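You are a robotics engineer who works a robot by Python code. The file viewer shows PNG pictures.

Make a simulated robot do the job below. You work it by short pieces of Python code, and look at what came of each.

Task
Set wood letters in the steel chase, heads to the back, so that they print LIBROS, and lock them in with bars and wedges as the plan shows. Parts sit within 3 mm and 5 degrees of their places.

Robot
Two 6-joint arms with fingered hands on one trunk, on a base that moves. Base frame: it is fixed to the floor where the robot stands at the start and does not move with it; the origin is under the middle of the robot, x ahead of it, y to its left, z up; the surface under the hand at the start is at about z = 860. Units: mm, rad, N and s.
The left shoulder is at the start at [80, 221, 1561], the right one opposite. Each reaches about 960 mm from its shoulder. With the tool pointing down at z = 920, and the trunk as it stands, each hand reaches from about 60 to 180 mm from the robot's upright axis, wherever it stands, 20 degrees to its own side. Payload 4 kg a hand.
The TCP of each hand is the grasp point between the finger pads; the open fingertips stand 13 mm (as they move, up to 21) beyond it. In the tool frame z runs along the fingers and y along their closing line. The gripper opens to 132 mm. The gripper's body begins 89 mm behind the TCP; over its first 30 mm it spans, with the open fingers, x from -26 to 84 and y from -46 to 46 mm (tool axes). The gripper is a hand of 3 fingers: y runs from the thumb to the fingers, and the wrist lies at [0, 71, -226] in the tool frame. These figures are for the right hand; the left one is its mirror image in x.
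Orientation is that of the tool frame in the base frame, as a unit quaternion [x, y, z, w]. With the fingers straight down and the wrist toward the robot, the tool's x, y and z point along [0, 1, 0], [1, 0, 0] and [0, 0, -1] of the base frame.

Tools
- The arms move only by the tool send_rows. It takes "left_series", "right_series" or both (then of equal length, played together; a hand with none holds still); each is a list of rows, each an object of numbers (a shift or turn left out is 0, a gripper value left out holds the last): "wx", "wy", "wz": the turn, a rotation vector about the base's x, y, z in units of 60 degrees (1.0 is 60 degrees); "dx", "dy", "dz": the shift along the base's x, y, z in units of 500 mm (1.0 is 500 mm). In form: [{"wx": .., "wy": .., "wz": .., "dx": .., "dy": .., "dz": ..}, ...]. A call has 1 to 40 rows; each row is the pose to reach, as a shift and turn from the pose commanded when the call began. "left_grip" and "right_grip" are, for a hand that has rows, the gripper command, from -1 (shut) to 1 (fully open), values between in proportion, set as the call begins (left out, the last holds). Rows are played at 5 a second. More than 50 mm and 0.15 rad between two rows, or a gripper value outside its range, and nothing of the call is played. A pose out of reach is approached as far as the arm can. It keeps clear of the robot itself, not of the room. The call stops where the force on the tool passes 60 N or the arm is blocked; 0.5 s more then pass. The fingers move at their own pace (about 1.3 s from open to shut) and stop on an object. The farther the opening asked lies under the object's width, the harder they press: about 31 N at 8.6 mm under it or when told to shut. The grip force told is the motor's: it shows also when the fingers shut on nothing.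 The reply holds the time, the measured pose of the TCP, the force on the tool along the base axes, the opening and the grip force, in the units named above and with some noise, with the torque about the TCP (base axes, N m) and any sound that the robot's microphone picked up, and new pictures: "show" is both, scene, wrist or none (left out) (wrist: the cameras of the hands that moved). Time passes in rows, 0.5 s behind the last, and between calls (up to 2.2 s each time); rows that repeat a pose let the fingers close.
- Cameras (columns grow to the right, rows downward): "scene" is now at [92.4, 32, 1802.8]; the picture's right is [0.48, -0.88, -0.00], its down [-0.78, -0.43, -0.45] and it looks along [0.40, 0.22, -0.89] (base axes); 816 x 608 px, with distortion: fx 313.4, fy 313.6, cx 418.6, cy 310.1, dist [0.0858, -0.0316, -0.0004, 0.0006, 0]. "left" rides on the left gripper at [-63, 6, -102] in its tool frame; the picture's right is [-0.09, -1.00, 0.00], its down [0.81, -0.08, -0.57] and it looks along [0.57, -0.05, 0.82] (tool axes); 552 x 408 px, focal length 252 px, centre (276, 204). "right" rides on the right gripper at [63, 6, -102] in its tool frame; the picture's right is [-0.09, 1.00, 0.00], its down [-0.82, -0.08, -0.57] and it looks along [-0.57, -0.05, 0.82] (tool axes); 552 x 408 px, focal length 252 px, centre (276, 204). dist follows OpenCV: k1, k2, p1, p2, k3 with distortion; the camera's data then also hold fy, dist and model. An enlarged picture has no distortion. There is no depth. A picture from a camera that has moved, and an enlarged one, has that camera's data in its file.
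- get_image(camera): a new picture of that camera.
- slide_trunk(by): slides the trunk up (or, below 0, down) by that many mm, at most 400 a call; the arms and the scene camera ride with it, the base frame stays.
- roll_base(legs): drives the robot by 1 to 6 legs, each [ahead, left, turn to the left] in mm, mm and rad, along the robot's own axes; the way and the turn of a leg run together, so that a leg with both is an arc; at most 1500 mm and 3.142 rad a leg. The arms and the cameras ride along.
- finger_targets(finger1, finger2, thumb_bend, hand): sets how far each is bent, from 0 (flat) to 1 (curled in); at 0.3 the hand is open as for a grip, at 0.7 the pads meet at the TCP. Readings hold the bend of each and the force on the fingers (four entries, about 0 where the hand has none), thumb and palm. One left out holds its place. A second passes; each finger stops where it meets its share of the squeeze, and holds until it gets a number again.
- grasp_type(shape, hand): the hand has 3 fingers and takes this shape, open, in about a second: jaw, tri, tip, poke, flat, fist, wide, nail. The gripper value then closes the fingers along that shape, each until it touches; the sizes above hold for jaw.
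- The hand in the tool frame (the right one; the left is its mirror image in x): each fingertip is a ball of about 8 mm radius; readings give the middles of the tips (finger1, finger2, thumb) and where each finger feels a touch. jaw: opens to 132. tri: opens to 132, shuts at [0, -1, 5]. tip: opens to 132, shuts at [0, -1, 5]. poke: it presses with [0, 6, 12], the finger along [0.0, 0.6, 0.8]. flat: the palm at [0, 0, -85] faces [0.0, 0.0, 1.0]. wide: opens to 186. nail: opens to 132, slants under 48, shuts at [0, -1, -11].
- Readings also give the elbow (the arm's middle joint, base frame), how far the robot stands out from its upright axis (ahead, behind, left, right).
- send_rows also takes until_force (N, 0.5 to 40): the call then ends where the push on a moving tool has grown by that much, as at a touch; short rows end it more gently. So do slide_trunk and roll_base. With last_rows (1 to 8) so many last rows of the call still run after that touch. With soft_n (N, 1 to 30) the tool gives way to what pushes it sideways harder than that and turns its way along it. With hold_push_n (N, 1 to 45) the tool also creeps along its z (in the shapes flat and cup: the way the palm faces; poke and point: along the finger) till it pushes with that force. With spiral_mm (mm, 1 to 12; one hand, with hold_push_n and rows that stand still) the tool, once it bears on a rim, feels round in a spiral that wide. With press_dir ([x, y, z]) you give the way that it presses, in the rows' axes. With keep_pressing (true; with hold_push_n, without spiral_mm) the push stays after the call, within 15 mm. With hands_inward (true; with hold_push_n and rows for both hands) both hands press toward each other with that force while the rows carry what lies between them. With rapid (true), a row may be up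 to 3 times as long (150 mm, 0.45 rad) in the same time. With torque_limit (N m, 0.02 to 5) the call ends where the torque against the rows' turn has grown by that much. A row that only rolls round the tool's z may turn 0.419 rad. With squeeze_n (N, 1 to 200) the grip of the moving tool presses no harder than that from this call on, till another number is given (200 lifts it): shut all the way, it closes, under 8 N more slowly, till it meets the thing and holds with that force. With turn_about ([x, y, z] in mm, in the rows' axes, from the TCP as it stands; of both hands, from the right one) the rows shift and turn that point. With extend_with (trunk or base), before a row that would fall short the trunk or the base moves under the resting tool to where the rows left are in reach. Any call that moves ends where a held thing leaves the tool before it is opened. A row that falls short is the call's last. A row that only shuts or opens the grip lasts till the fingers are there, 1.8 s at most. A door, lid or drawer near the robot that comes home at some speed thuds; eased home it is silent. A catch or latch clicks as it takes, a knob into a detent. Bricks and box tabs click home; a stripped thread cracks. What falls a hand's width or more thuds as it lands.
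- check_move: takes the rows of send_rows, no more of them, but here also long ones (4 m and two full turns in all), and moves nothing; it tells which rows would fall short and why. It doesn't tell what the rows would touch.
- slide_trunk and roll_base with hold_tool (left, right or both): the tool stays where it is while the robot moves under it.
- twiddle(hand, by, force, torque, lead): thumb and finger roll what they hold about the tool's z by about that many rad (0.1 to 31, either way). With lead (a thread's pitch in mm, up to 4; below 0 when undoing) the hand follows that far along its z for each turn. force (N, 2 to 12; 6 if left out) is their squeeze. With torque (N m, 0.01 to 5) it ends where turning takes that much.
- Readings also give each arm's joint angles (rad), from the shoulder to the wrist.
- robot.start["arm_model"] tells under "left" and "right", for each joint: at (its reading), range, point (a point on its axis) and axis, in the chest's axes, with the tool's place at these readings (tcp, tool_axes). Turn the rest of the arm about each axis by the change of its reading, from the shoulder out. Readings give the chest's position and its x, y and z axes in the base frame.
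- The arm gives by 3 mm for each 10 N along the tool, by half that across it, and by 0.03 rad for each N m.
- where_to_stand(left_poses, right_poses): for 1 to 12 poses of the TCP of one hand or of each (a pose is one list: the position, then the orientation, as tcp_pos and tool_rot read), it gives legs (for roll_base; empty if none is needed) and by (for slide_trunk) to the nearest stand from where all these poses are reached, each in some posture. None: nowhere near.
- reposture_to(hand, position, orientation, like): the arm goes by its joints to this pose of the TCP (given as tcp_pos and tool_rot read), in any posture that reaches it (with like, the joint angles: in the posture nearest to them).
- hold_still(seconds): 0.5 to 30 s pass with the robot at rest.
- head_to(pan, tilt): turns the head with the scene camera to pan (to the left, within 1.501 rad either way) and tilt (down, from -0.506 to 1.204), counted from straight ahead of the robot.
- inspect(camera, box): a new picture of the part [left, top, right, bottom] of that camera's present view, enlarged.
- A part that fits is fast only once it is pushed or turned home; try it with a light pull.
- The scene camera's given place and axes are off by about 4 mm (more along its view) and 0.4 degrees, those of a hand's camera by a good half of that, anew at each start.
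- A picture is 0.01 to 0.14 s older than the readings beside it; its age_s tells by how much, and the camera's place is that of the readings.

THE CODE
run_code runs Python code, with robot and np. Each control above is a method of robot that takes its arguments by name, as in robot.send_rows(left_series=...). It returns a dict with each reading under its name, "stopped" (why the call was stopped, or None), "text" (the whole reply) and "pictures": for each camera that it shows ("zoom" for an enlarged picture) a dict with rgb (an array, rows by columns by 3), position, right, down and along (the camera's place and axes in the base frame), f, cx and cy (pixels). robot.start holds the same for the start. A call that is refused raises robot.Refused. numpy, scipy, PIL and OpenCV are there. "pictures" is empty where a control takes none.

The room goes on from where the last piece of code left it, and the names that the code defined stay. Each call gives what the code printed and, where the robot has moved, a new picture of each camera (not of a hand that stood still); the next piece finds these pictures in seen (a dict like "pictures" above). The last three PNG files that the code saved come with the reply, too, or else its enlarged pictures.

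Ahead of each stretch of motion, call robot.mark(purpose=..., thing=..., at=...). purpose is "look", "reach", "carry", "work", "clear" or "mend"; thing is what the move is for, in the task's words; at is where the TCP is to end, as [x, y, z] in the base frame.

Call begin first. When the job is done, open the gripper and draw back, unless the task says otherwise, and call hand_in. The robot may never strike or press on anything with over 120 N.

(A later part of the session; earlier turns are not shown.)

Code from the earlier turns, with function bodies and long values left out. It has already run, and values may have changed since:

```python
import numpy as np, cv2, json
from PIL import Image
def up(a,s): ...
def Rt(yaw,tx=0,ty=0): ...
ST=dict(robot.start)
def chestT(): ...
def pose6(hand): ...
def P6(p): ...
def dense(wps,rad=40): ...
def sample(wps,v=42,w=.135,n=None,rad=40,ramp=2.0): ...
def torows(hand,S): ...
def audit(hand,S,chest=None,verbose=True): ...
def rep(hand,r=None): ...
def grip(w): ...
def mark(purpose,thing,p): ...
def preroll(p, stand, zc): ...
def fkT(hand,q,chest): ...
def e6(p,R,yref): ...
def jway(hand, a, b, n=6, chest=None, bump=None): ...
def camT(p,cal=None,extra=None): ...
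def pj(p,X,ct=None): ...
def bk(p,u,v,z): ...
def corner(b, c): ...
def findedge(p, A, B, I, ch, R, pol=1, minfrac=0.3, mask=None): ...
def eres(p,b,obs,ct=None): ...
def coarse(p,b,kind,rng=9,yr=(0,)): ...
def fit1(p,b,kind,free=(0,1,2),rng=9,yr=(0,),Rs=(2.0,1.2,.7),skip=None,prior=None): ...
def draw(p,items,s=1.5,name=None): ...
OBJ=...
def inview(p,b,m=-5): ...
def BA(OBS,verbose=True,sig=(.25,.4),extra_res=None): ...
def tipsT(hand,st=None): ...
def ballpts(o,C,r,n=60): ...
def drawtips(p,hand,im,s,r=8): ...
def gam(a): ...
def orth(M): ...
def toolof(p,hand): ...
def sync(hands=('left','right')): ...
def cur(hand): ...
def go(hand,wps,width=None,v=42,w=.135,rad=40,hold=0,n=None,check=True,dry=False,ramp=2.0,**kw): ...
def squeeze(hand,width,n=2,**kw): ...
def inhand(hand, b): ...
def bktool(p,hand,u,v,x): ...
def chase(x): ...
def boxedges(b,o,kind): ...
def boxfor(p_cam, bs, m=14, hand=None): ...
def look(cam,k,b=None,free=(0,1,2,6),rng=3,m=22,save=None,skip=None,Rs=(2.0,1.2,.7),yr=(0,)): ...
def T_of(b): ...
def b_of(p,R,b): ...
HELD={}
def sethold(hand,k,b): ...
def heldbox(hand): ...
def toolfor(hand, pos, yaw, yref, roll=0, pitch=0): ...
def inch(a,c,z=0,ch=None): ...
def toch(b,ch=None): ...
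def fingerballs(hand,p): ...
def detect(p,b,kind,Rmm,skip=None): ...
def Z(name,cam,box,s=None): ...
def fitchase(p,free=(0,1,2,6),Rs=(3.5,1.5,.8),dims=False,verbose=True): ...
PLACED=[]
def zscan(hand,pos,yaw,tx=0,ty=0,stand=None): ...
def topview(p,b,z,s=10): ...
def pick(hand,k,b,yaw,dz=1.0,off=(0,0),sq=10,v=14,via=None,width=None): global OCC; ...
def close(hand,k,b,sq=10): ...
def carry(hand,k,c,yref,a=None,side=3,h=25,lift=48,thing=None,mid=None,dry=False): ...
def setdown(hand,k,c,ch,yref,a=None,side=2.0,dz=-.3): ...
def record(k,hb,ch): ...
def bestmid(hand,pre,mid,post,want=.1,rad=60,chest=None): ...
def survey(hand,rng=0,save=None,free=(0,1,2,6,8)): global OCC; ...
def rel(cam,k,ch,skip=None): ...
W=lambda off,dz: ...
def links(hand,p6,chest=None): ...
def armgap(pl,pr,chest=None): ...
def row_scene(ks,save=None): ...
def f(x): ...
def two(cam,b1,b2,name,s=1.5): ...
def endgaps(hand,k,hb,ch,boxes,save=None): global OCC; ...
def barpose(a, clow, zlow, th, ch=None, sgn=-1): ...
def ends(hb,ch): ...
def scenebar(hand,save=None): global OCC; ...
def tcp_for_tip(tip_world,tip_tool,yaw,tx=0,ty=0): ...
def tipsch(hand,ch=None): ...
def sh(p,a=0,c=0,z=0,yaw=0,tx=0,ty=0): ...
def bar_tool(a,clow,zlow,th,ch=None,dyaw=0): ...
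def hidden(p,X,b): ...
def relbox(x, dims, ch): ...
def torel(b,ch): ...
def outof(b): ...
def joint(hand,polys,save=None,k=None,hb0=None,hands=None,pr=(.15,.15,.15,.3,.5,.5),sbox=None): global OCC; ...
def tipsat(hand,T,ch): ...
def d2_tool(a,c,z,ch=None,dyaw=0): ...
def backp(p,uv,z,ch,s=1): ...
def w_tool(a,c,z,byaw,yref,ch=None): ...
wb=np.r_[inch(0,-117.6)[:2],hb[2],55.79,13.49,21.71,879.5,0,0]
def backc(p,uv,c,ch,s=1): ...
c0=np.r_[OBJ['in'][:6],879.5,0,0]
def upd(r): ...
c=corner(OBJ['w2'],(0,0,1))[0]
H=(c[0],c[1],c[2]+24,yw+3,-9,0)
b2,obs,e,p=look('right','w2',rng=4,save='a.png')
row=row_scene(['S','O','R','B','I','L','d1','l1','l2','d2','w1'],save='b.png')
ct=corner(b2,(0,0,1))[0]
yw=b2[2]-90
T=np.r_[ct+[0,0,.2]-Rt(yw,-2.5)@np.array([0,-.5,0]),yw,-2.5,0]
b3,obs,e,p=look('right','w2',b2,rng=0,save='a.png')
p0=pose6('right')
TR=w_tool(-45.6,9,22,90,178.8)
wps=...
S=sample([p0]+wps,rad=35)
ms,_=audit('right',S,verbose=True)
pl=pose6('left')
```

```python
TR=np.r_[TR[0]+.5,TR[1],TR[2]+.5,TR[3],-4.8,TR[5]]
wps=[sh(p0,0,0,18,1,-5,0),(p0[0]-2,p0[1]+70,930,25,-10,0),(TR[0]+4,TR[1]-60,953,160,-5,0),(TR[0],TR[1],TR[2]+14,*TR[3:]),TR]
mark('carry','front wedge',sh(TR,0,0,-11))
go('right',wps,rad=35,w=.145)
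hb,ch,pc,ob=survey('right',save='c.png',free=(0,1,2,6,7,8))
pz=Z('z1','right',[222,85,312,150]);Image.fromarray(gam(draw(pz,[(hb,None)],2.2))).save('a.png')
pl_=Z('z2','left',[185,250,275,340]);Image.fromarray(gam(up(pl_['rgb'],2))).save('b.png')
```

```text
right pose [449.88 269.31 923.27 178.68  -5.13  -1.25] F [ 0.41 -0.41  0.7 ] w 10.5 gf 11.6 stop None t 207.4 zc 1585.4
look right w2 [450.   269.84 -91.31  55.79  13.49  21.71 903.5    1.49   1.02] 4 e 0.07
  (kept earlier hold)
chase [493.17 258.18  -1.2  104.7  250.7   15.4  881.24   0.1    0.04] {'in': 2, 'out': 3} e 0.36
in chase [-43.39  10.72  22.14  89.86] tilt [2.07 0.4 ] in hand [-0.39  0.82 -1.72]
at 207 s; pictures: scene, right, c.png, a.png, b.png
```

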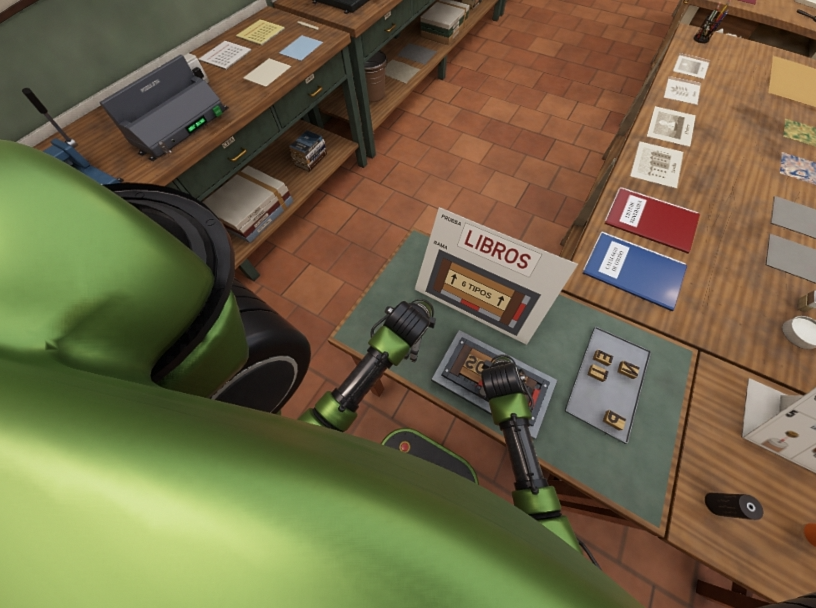

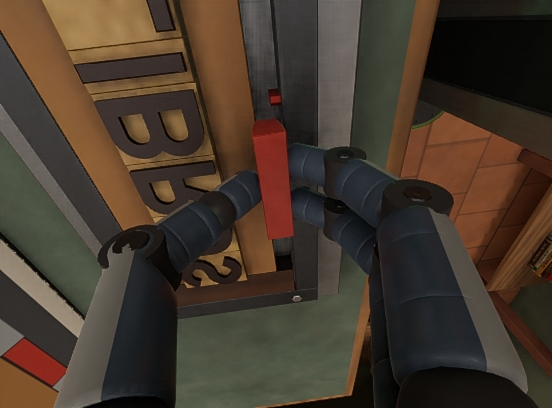

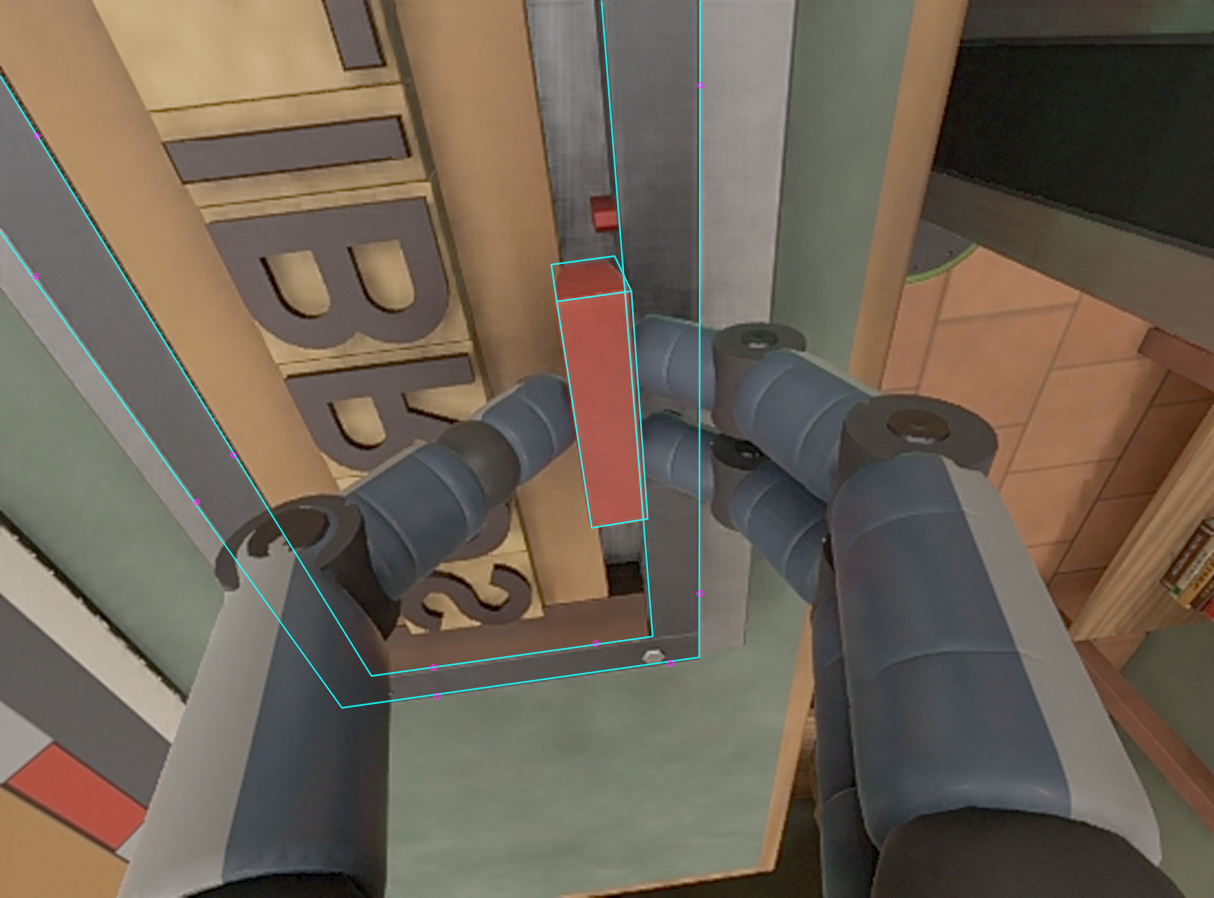

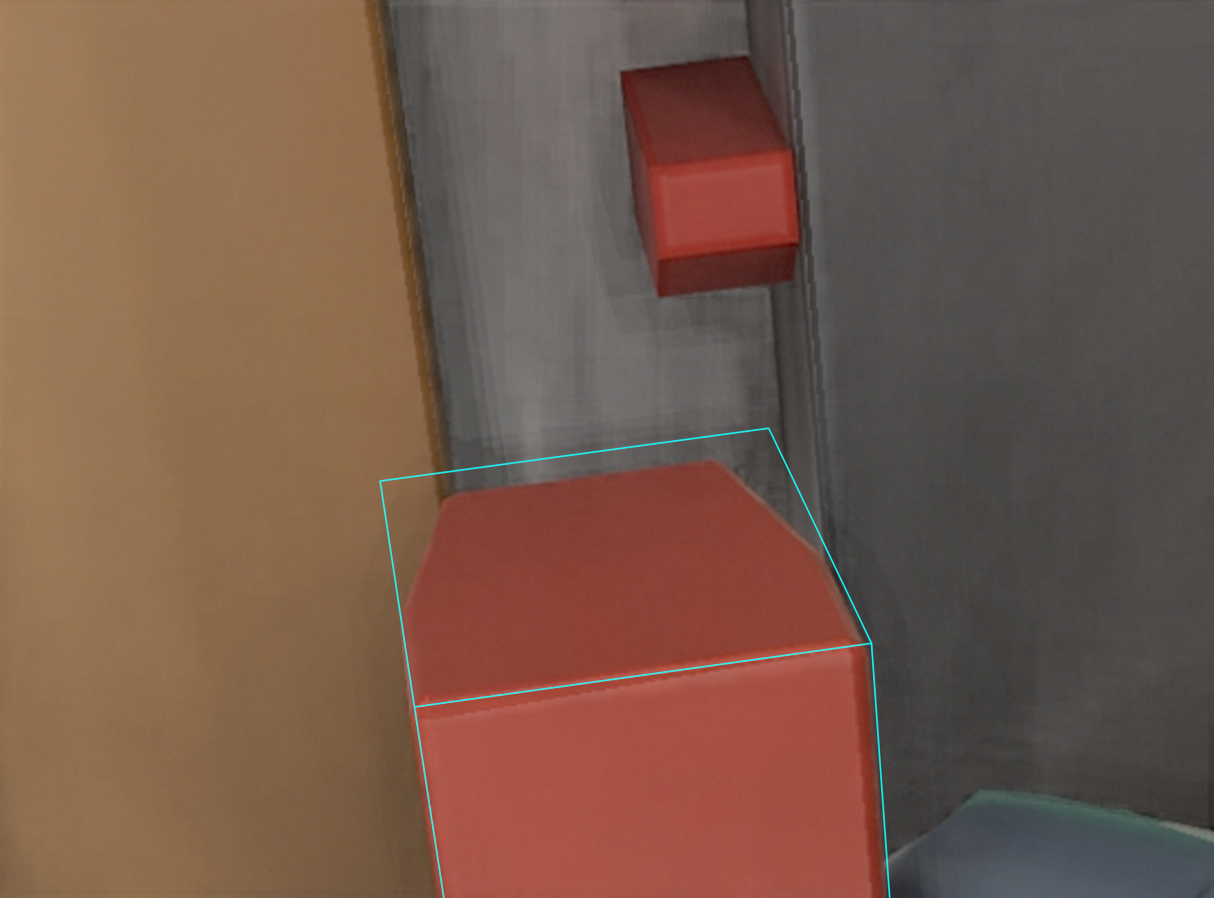

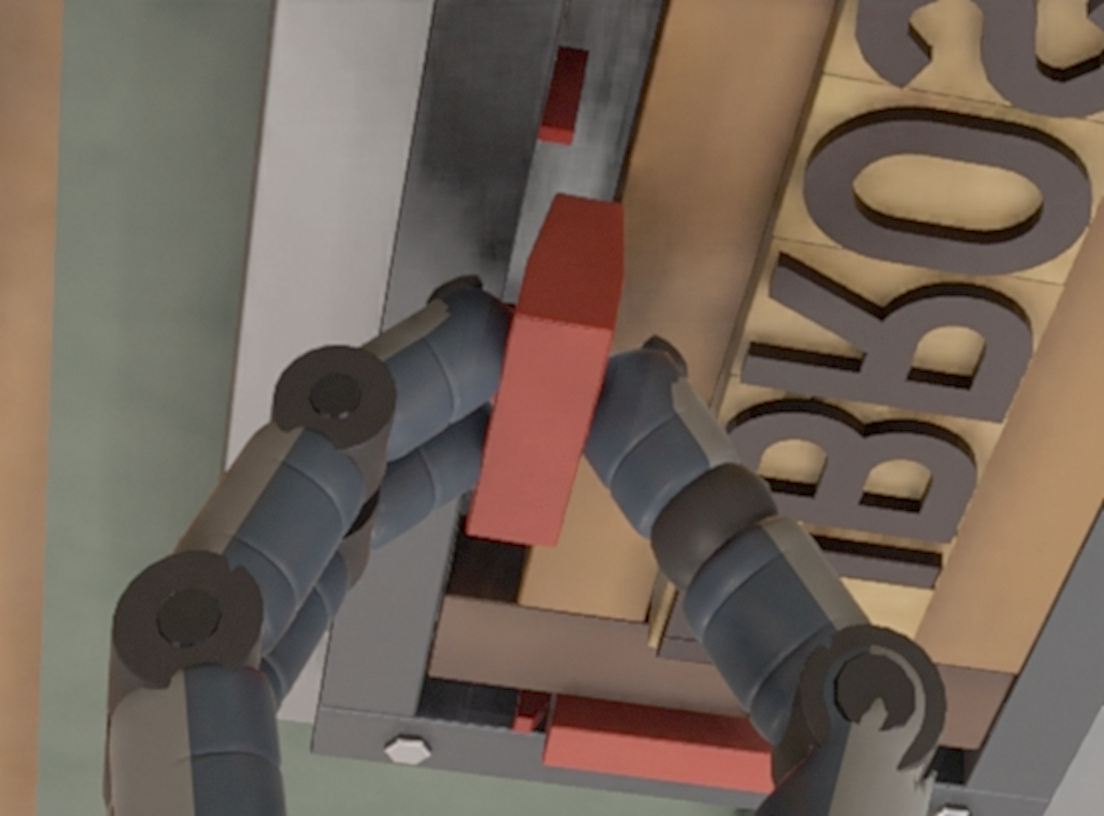

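```python
print('wall floor',backp(pz,[(749,57),(770,290),(780,430)],0,ch,2.2))
print('bar top edge',backp(pz,[(382,5),(412,240),(446,490)],15.2,ch,2.2))
print('stop top',backp(pz,[(791,150),(650,166),(798,241),(657,258)],15.4,ch,2.2))
print('stop cham',backp(pz,[(793,279),(659,296)],12.3,ch,2.2))
for z in (22.2,):print('tip',backp(pz,[(446,494),(718,461)],z,ch,2.2))
print('top',backp(pz,[(415,708),(862,641)],43.5,ch,2.2))
print(tipsch('right',ch))
print('L stop',backp(pl_,[(538,138),(573,143)],15.4,c0,2),'L tip',backp(pl_,[(557,195),(623,203)],22.2,c0,2),'L top',backp(pl_,[(514,314),(613,329),(468,535),(555,546)],43.3,c0,2))
```

```text
wall floor [[-52.37 -24.48   0.  ]
 [-52.41 -15.83   0.  ]
 [-52.32 -10.31   0.  ]]
bar top edge [[-39.01 -30.66  15.2 ]
 [-38.88 -23.1   15.2 ]
 [-38.8  -14.36  15.2 ]]
stop top [[-52.32 -24.53  15.4 ]
 [-47.4  -24.58  15.4 ]
 [-52.31 -21.5   15.4 ]
 [-47.31 -21.53  15.4 ]]
stop cham [[-52.29 -19.42  12.3 ]
 [-47.39 -19.41  12.3 ]]
tip [[-38.91 -16.42  22.2 ]
 [-48.34 -16.37  22.2 ]]
top [[-37.54 -17.08  43.5 ]
 [-50.74 -17.37  43.5 ]]
[[-57.02  -1.75  38.36]
 [-57.18  21.83  39.4 ]
 [-30.32  10.1   35.82]]
L stop [[-53.45  36.28  15.4 ]
 [-48.37  36.44  15.4 ]] L tip [[-49.2   32.89  22.2 ]
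 [-39.72  33.46  22.2 ]] L top [[-52.03  33.15  43.3 ]
 [-38.46  33.19  43.3 ]
 [-51.76 -20.68  43.3 ]
 [-38.75 -20.4   43.3 ]]
at 207 s; pictures: none, as the robot has not moved
```

```python
p0=pose6('right');A=sh(p0,-2.0,-2.1,-4,0,0,.4);T=sh(p0,-2.0,-2.1,-9.8,0,0,.4)
go('right',[A,T],n=5,rad=2,until_force=3)
hb,ch,pc,ob=survey('right',free=(0,1,2,6,7,8));print(tipsch('right',ch),ST['right_finger forces'],ST['right_fingertips'])
pz=Z('z1','right',[222,85,312,150]);Image.fromarray(gam(draw(pz,[(hb,None)],2.2))).save('a.png')
pl_=Z('z2','left',[185,250,275,340]);Image.fromarray(gam(up(pl_['rgb'],2))).save('b.png')
```

```text
right pose [447.03 268.08 912.58 178.72  -4.93  -0.82] F [-0.29  0.07 -0.1 ] w 10.3 gf 11.9 stop None t 208.9 zc 1585.4
look right w2 [447.34 268.45 -90.86  55.79  13.49  21.71 892.8    1.62   0.55] 4 e 0.11
  (kept earlier hold)
chase [492.38 258.63  -1.02 104.7  250.7   15.4  880.92   0.06   0.07] {'in': 2, 'out': 3} e 0.31
in chase [-45.32   9.    11.76  89.75] tilt [ 2.27 -0.03] in hand [-0.39  0.82 -1.72]
[[-58.17  -2.92  27.46]
 [-59.14  20.27  28.89]
 [-32.29   8.45  25.5 ]] [6.0, 5.0, 0.0, 0.1, 10.9, 0.0] [[11.7, 12.2, 5.1], [-11.5, 13.4, 4.1], [0.2, -13.7, 5.0]]
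at 209 s; pictures: scene, right, a.png, b.png
```

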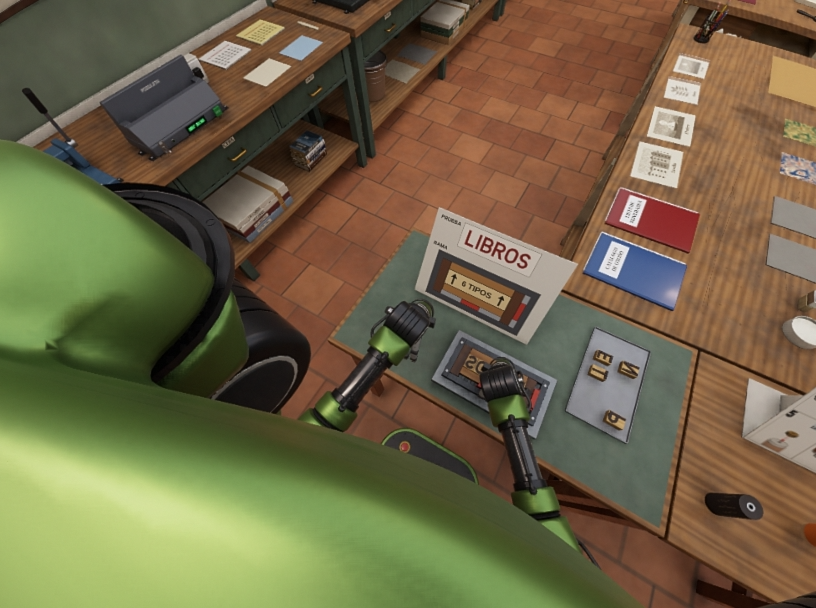

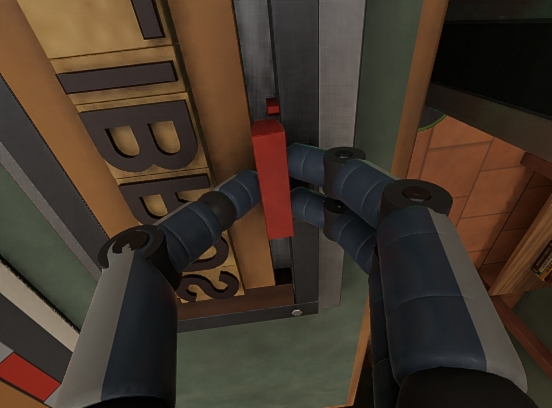

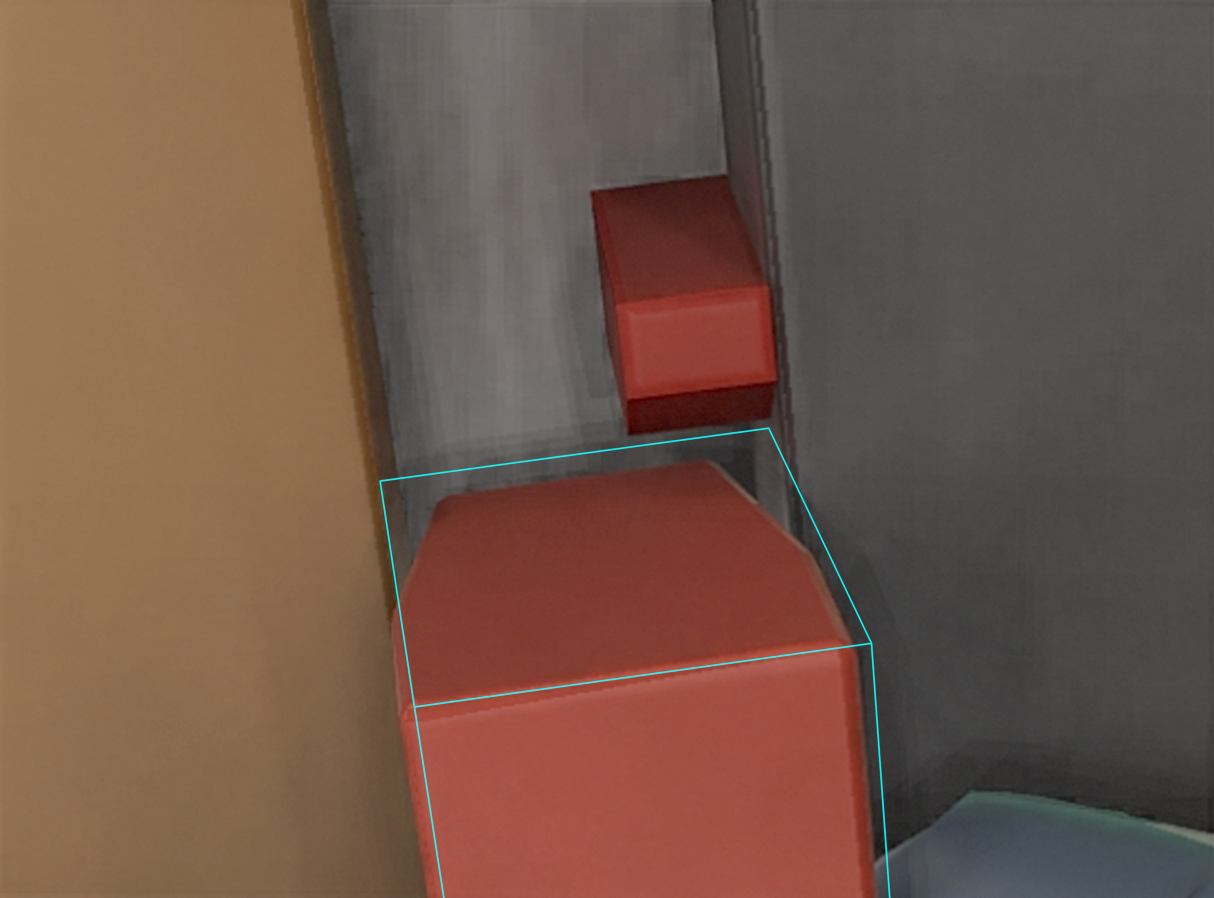

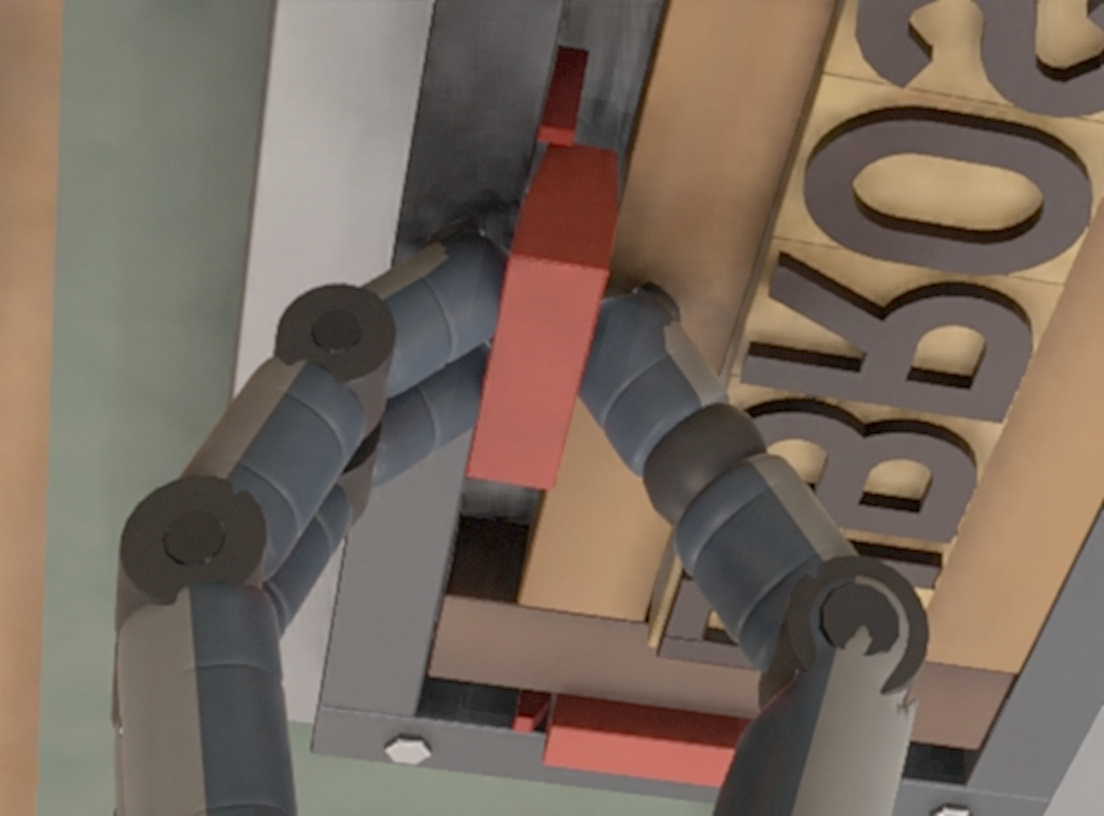

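```python
p0=pose6('right');mark('carry','front wedge',p0)
r=squeeze('right',20,n=1)
OCC=[OBJ[j] for j in PLACED]
b,obs,e,p=look('right','w2',relbox([-45.6,9.2,2,-90,0,0],wb[3:6],ch),free=(0,1,2,6),rng=0,Rs=(2,1.2,.8,.6),save='a.png');wr=torel(b,ch);print(wr);tp=tipsch('right',ch);print(tp)
pl_=Z('z2','left',[185,250,275,340]);Image.fromarray(gam(up(pl_['rgb'],2))).save('b.png')
```

```text
right pose [446.73 267.95 912.56 178.71  -4.91  -0.81] F [-1.87  0.36  0.7 ] w 19.5 gf 0.1 stop None t 210.1 zc 1585.4
  tips [[11.7, 17.5, 5.1], [-12.1, 17.4, 5.1], [-0.5, -18.1, 4.7]] forces [0.0, 0.0, 0.0, 0.0, 0.7, 0.1]
look right w2 [447.42 268.62 -91.21  55.79  13.49  21.71 881.5   -0.07   0.06] 4 e 0.61
[-45.13   9.19   0.52 -90.19   0.     0.  ]
[[-63.75  -3.04  27.9 ]
 [-63.51  20.76  28.23]
 [-28.17   8.98  25.42]]
at 210 s; pictures: scene, right, a.png, b.png
```

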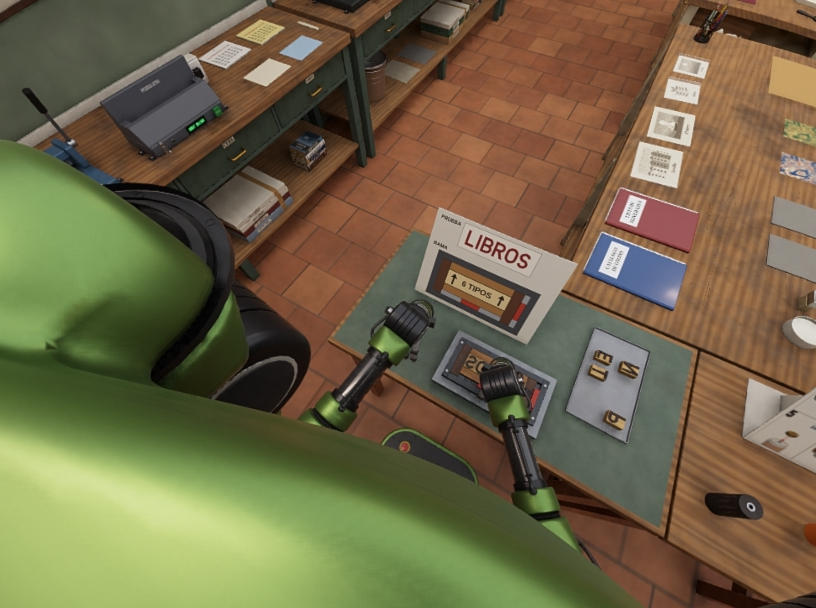

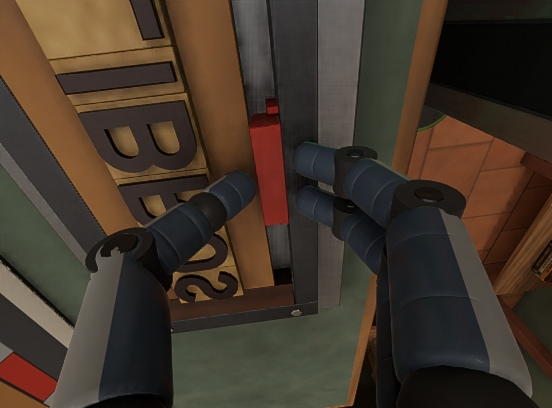

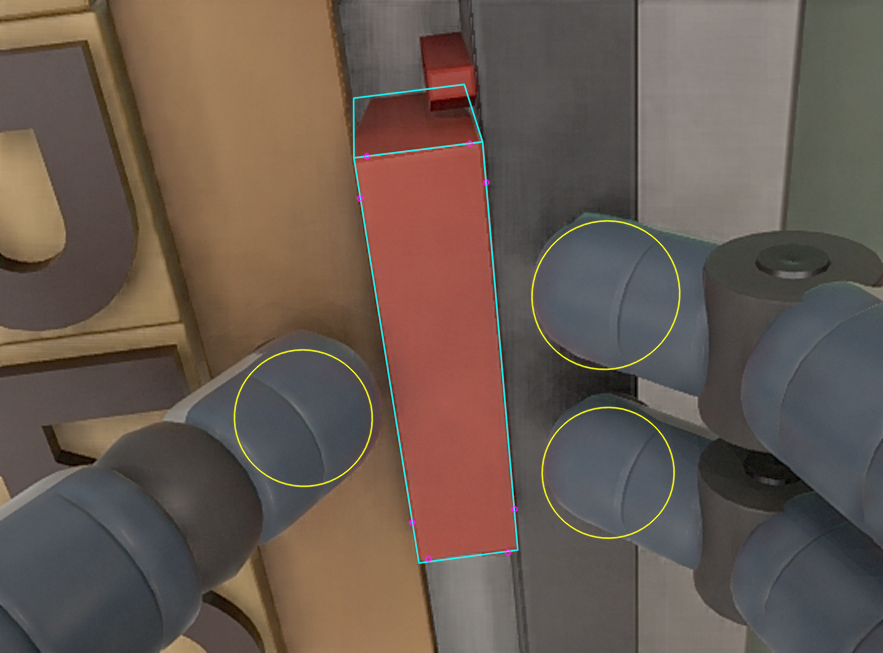

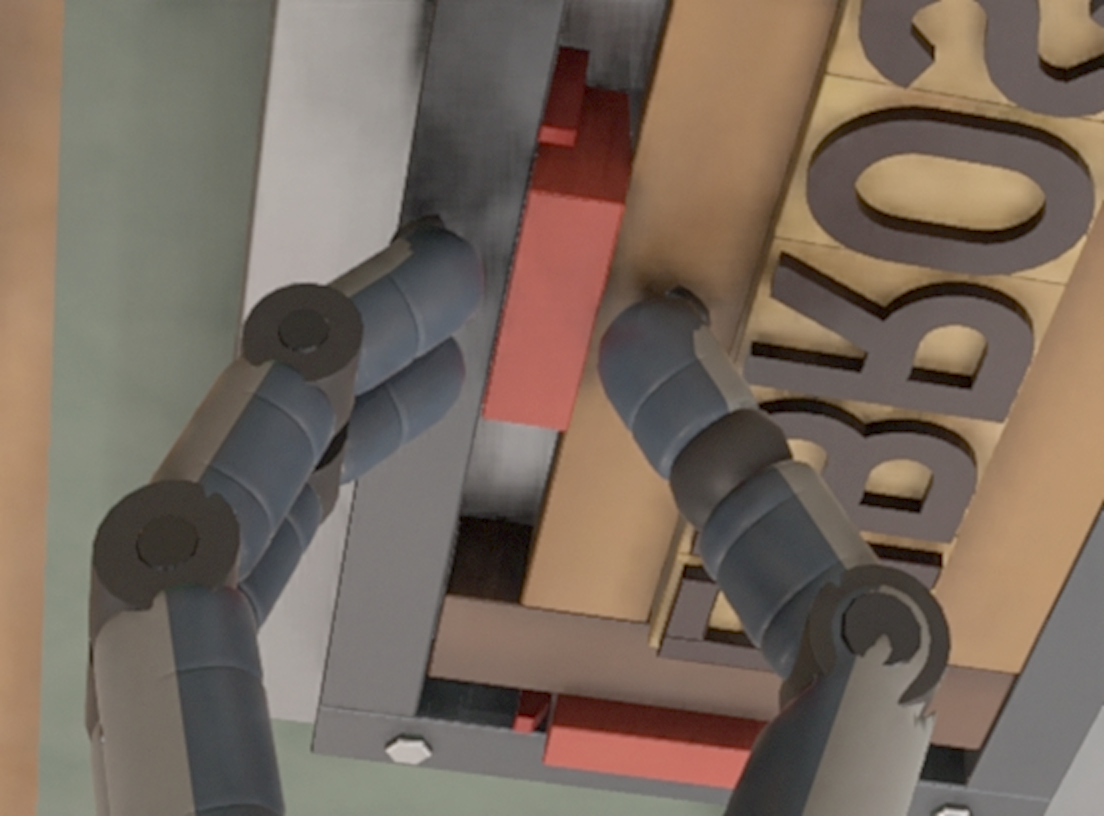

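```python
p0=pose6('right');da=wr[0]-tp[2,0]+.3;dc=wr[1]-tp[2,1]
wps=[sh(p0,0,0,10.5),sh(p0,da,dc,10.5,0,1.5,.6),sh(p0,da,dc,8,0,1.5,.6)]
S1=sample([p0]+wps,v=6,rad=3,ramp=1);e_=S1[-1]
S=np.vstack([S1,[sh(e_,0,0,-1.6*i) for i in range(1,8)]]);print(S[:,:3]-p0[:3])
mark('work','front wedge',S[-1])
r=upd(robot.send_rows(right_series=torows('right',S),until_force=22));sync();rep('right')
print(ST['right_fingertips'],ST['right_finger forces'],ST.get('right_touch'),r.get('heard'))
pz=Z('z1','right',[170,85,330,250]);Image.fromarray(gam(up(pz['rgb'],2))).save('a.png')
pl2=Z('z2','left',[185,250,275,340]);Image.fromarray(gam(up(pl2['rgb'],2))).save('b.png')
```

```text
[[  0.     0.     2.78]
 [ -0.07   0.     8.35]
 [ -4.55   0.15  10.5 ]
 [-10.12   0.33  10.5 ]
 [-15.66   0.51  10.27]
 [-16.65   0.55   8.  ]
 [-16.65   0.55   6.4 ]
 [-16.65   0.55   4.8 ]
 [-16.65   0.55   3.2 ]
 [-16.65   0.55   1.6 ]
 [-16.65   0.55   0.  ]
 [-16.65   0.55  -1.6 ]
 [-16.65   0.55  -3.2 ]]
HEARD: snap
right pose [431.92 268.47 916.94 178.41  -2.57  -0.09] F [ 1.6  -5.14 21.2 ] w 19.9 gf 0.1 stop None t 213.4 zc 1585.6
[[12.2, 18.3, 6.0], [-12.5, 18.6, 4.0], [-0.5, -16.4, 3.0]] [0.0, 0.0, 0.1, 0.0, 20.8, 0.0] [None, None, [1.5, -18.4, 13.9]] snap
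at 213 s; pictures: scene, right, a.png, b.png
```

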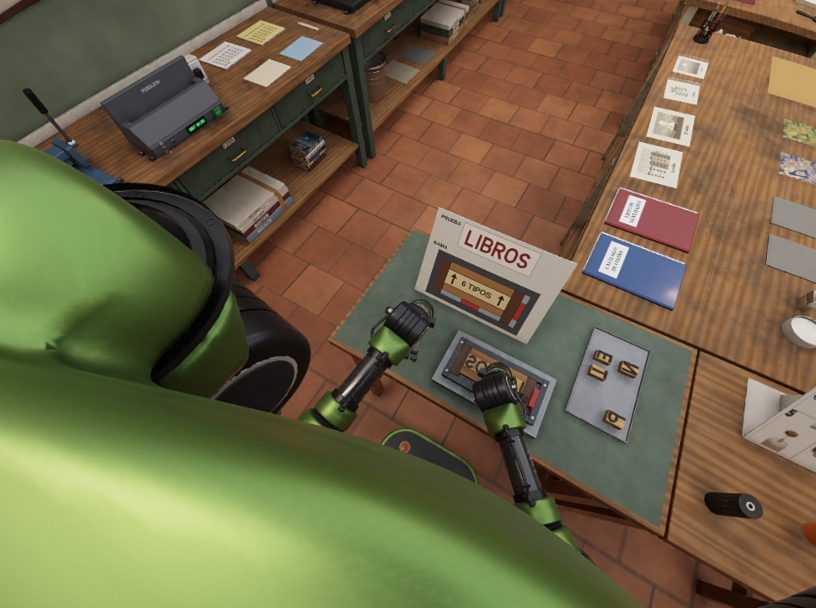

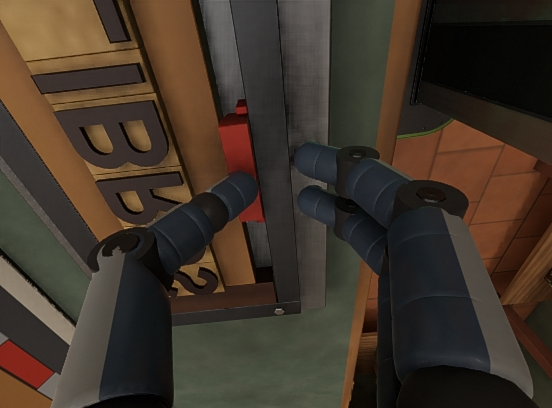

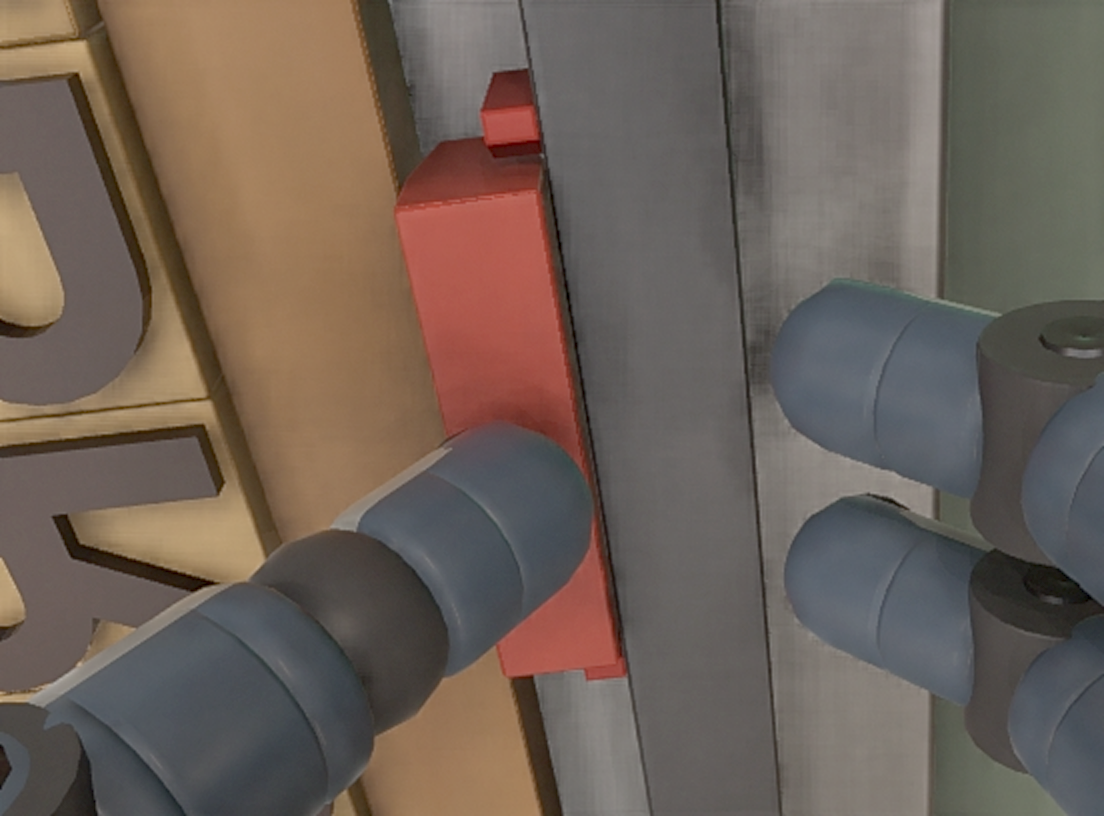

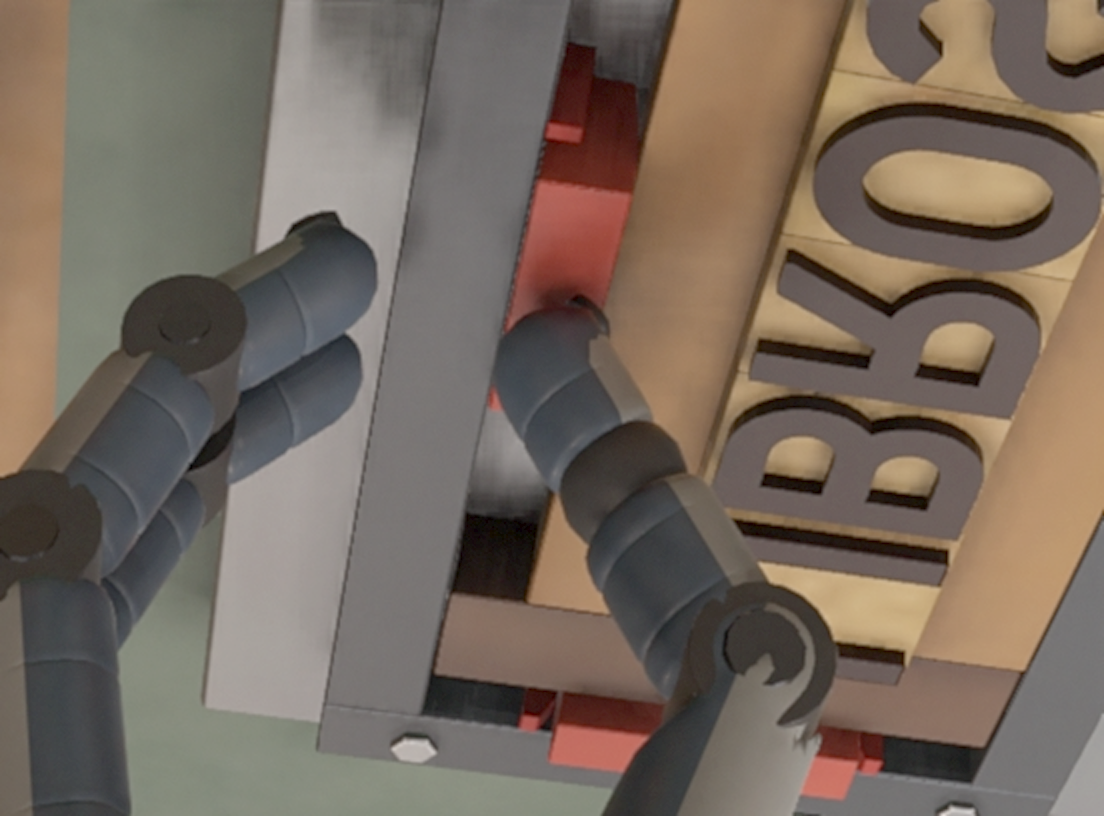

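```python
OBJ['w2']=np.r_[inch(-45.4,9.2)[:2],-91.17,55.79,13.49,21.2,879.];PLACED.append('w2');HELD.pop('right',None)
p0=pose6('right');E=(405,40,1005,140,0,0)
mark('clear','front wedge',E)
go('right',[sh(p0,0,0,24)],n=2)
p0=pose6('right')
go('right',[(p0[0]-6,p0[1]-40,985,172,0,0),E],width=132)
row=row_scene(['S','O','R','B','I','L','d1','l1','l2','d2','w1','w2'],save='b.png')
p=Z('s1','scene',boxfor('scene',[OBJ['out']],6));Image.fromarray(gam(up(p['rgb'],1.5))).save('a.png')
p=Z('s2','scene',[405,200,585,350]);Image.fromarray(gam(up(p['rgb'],1.3))).save('c.png')
```

```text
right pose [429.18 268.24 932.66 178.6   -3.76  -0.21] F [0.27 0.24 0.5 ] w 20.0 gf 0.1 stop None t 214.5 zc 1585.5
right pose [ 406.16   41.27 1006.77  140.1     0.12   -0.05] F [ 0.36 -0.19 -0.2 ] w 131.9 gf 0.0 stop None t 216.8 zc 1585.6
chase [492.08 260.33  -1.22 105.08 251.89  15.66 879.     0.     0.  ] {'in': 5, 'out': 5} e 0.32
  S [ 6.82 82.29 -0.15] 3 e 0.03
  O [ 6.85 47.89 -0.14] 3 e 0.10
  R [ 6.29 13.81  0.06] 0 e 9.00
  B [  6.32 -20.49  -0.04] 0 e 9.00
  I [  7.29 -45.69   0.56] 0 e 9.00
  L [  7.12 -69.07  -0.16] 3 e 0.08
  d1 [  0.58 112.37   0.04] 3 e 0.53
  l1 [ 40.49   7.84 -89.98] 0 e 9.00
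  l2 [-27.11   7.8   89.87] 0 e 9.00
  d2 [ -0.05 -97.65  -0.29] 5 e 0.58
  w1 [   0.01 -118.92    0.17] 4 e 0.48
  w2 [-45.41   9.16 -89.95] 0 e 9.00
at 217 s; pictures: scene, right, b.png, a.png, c.png
```

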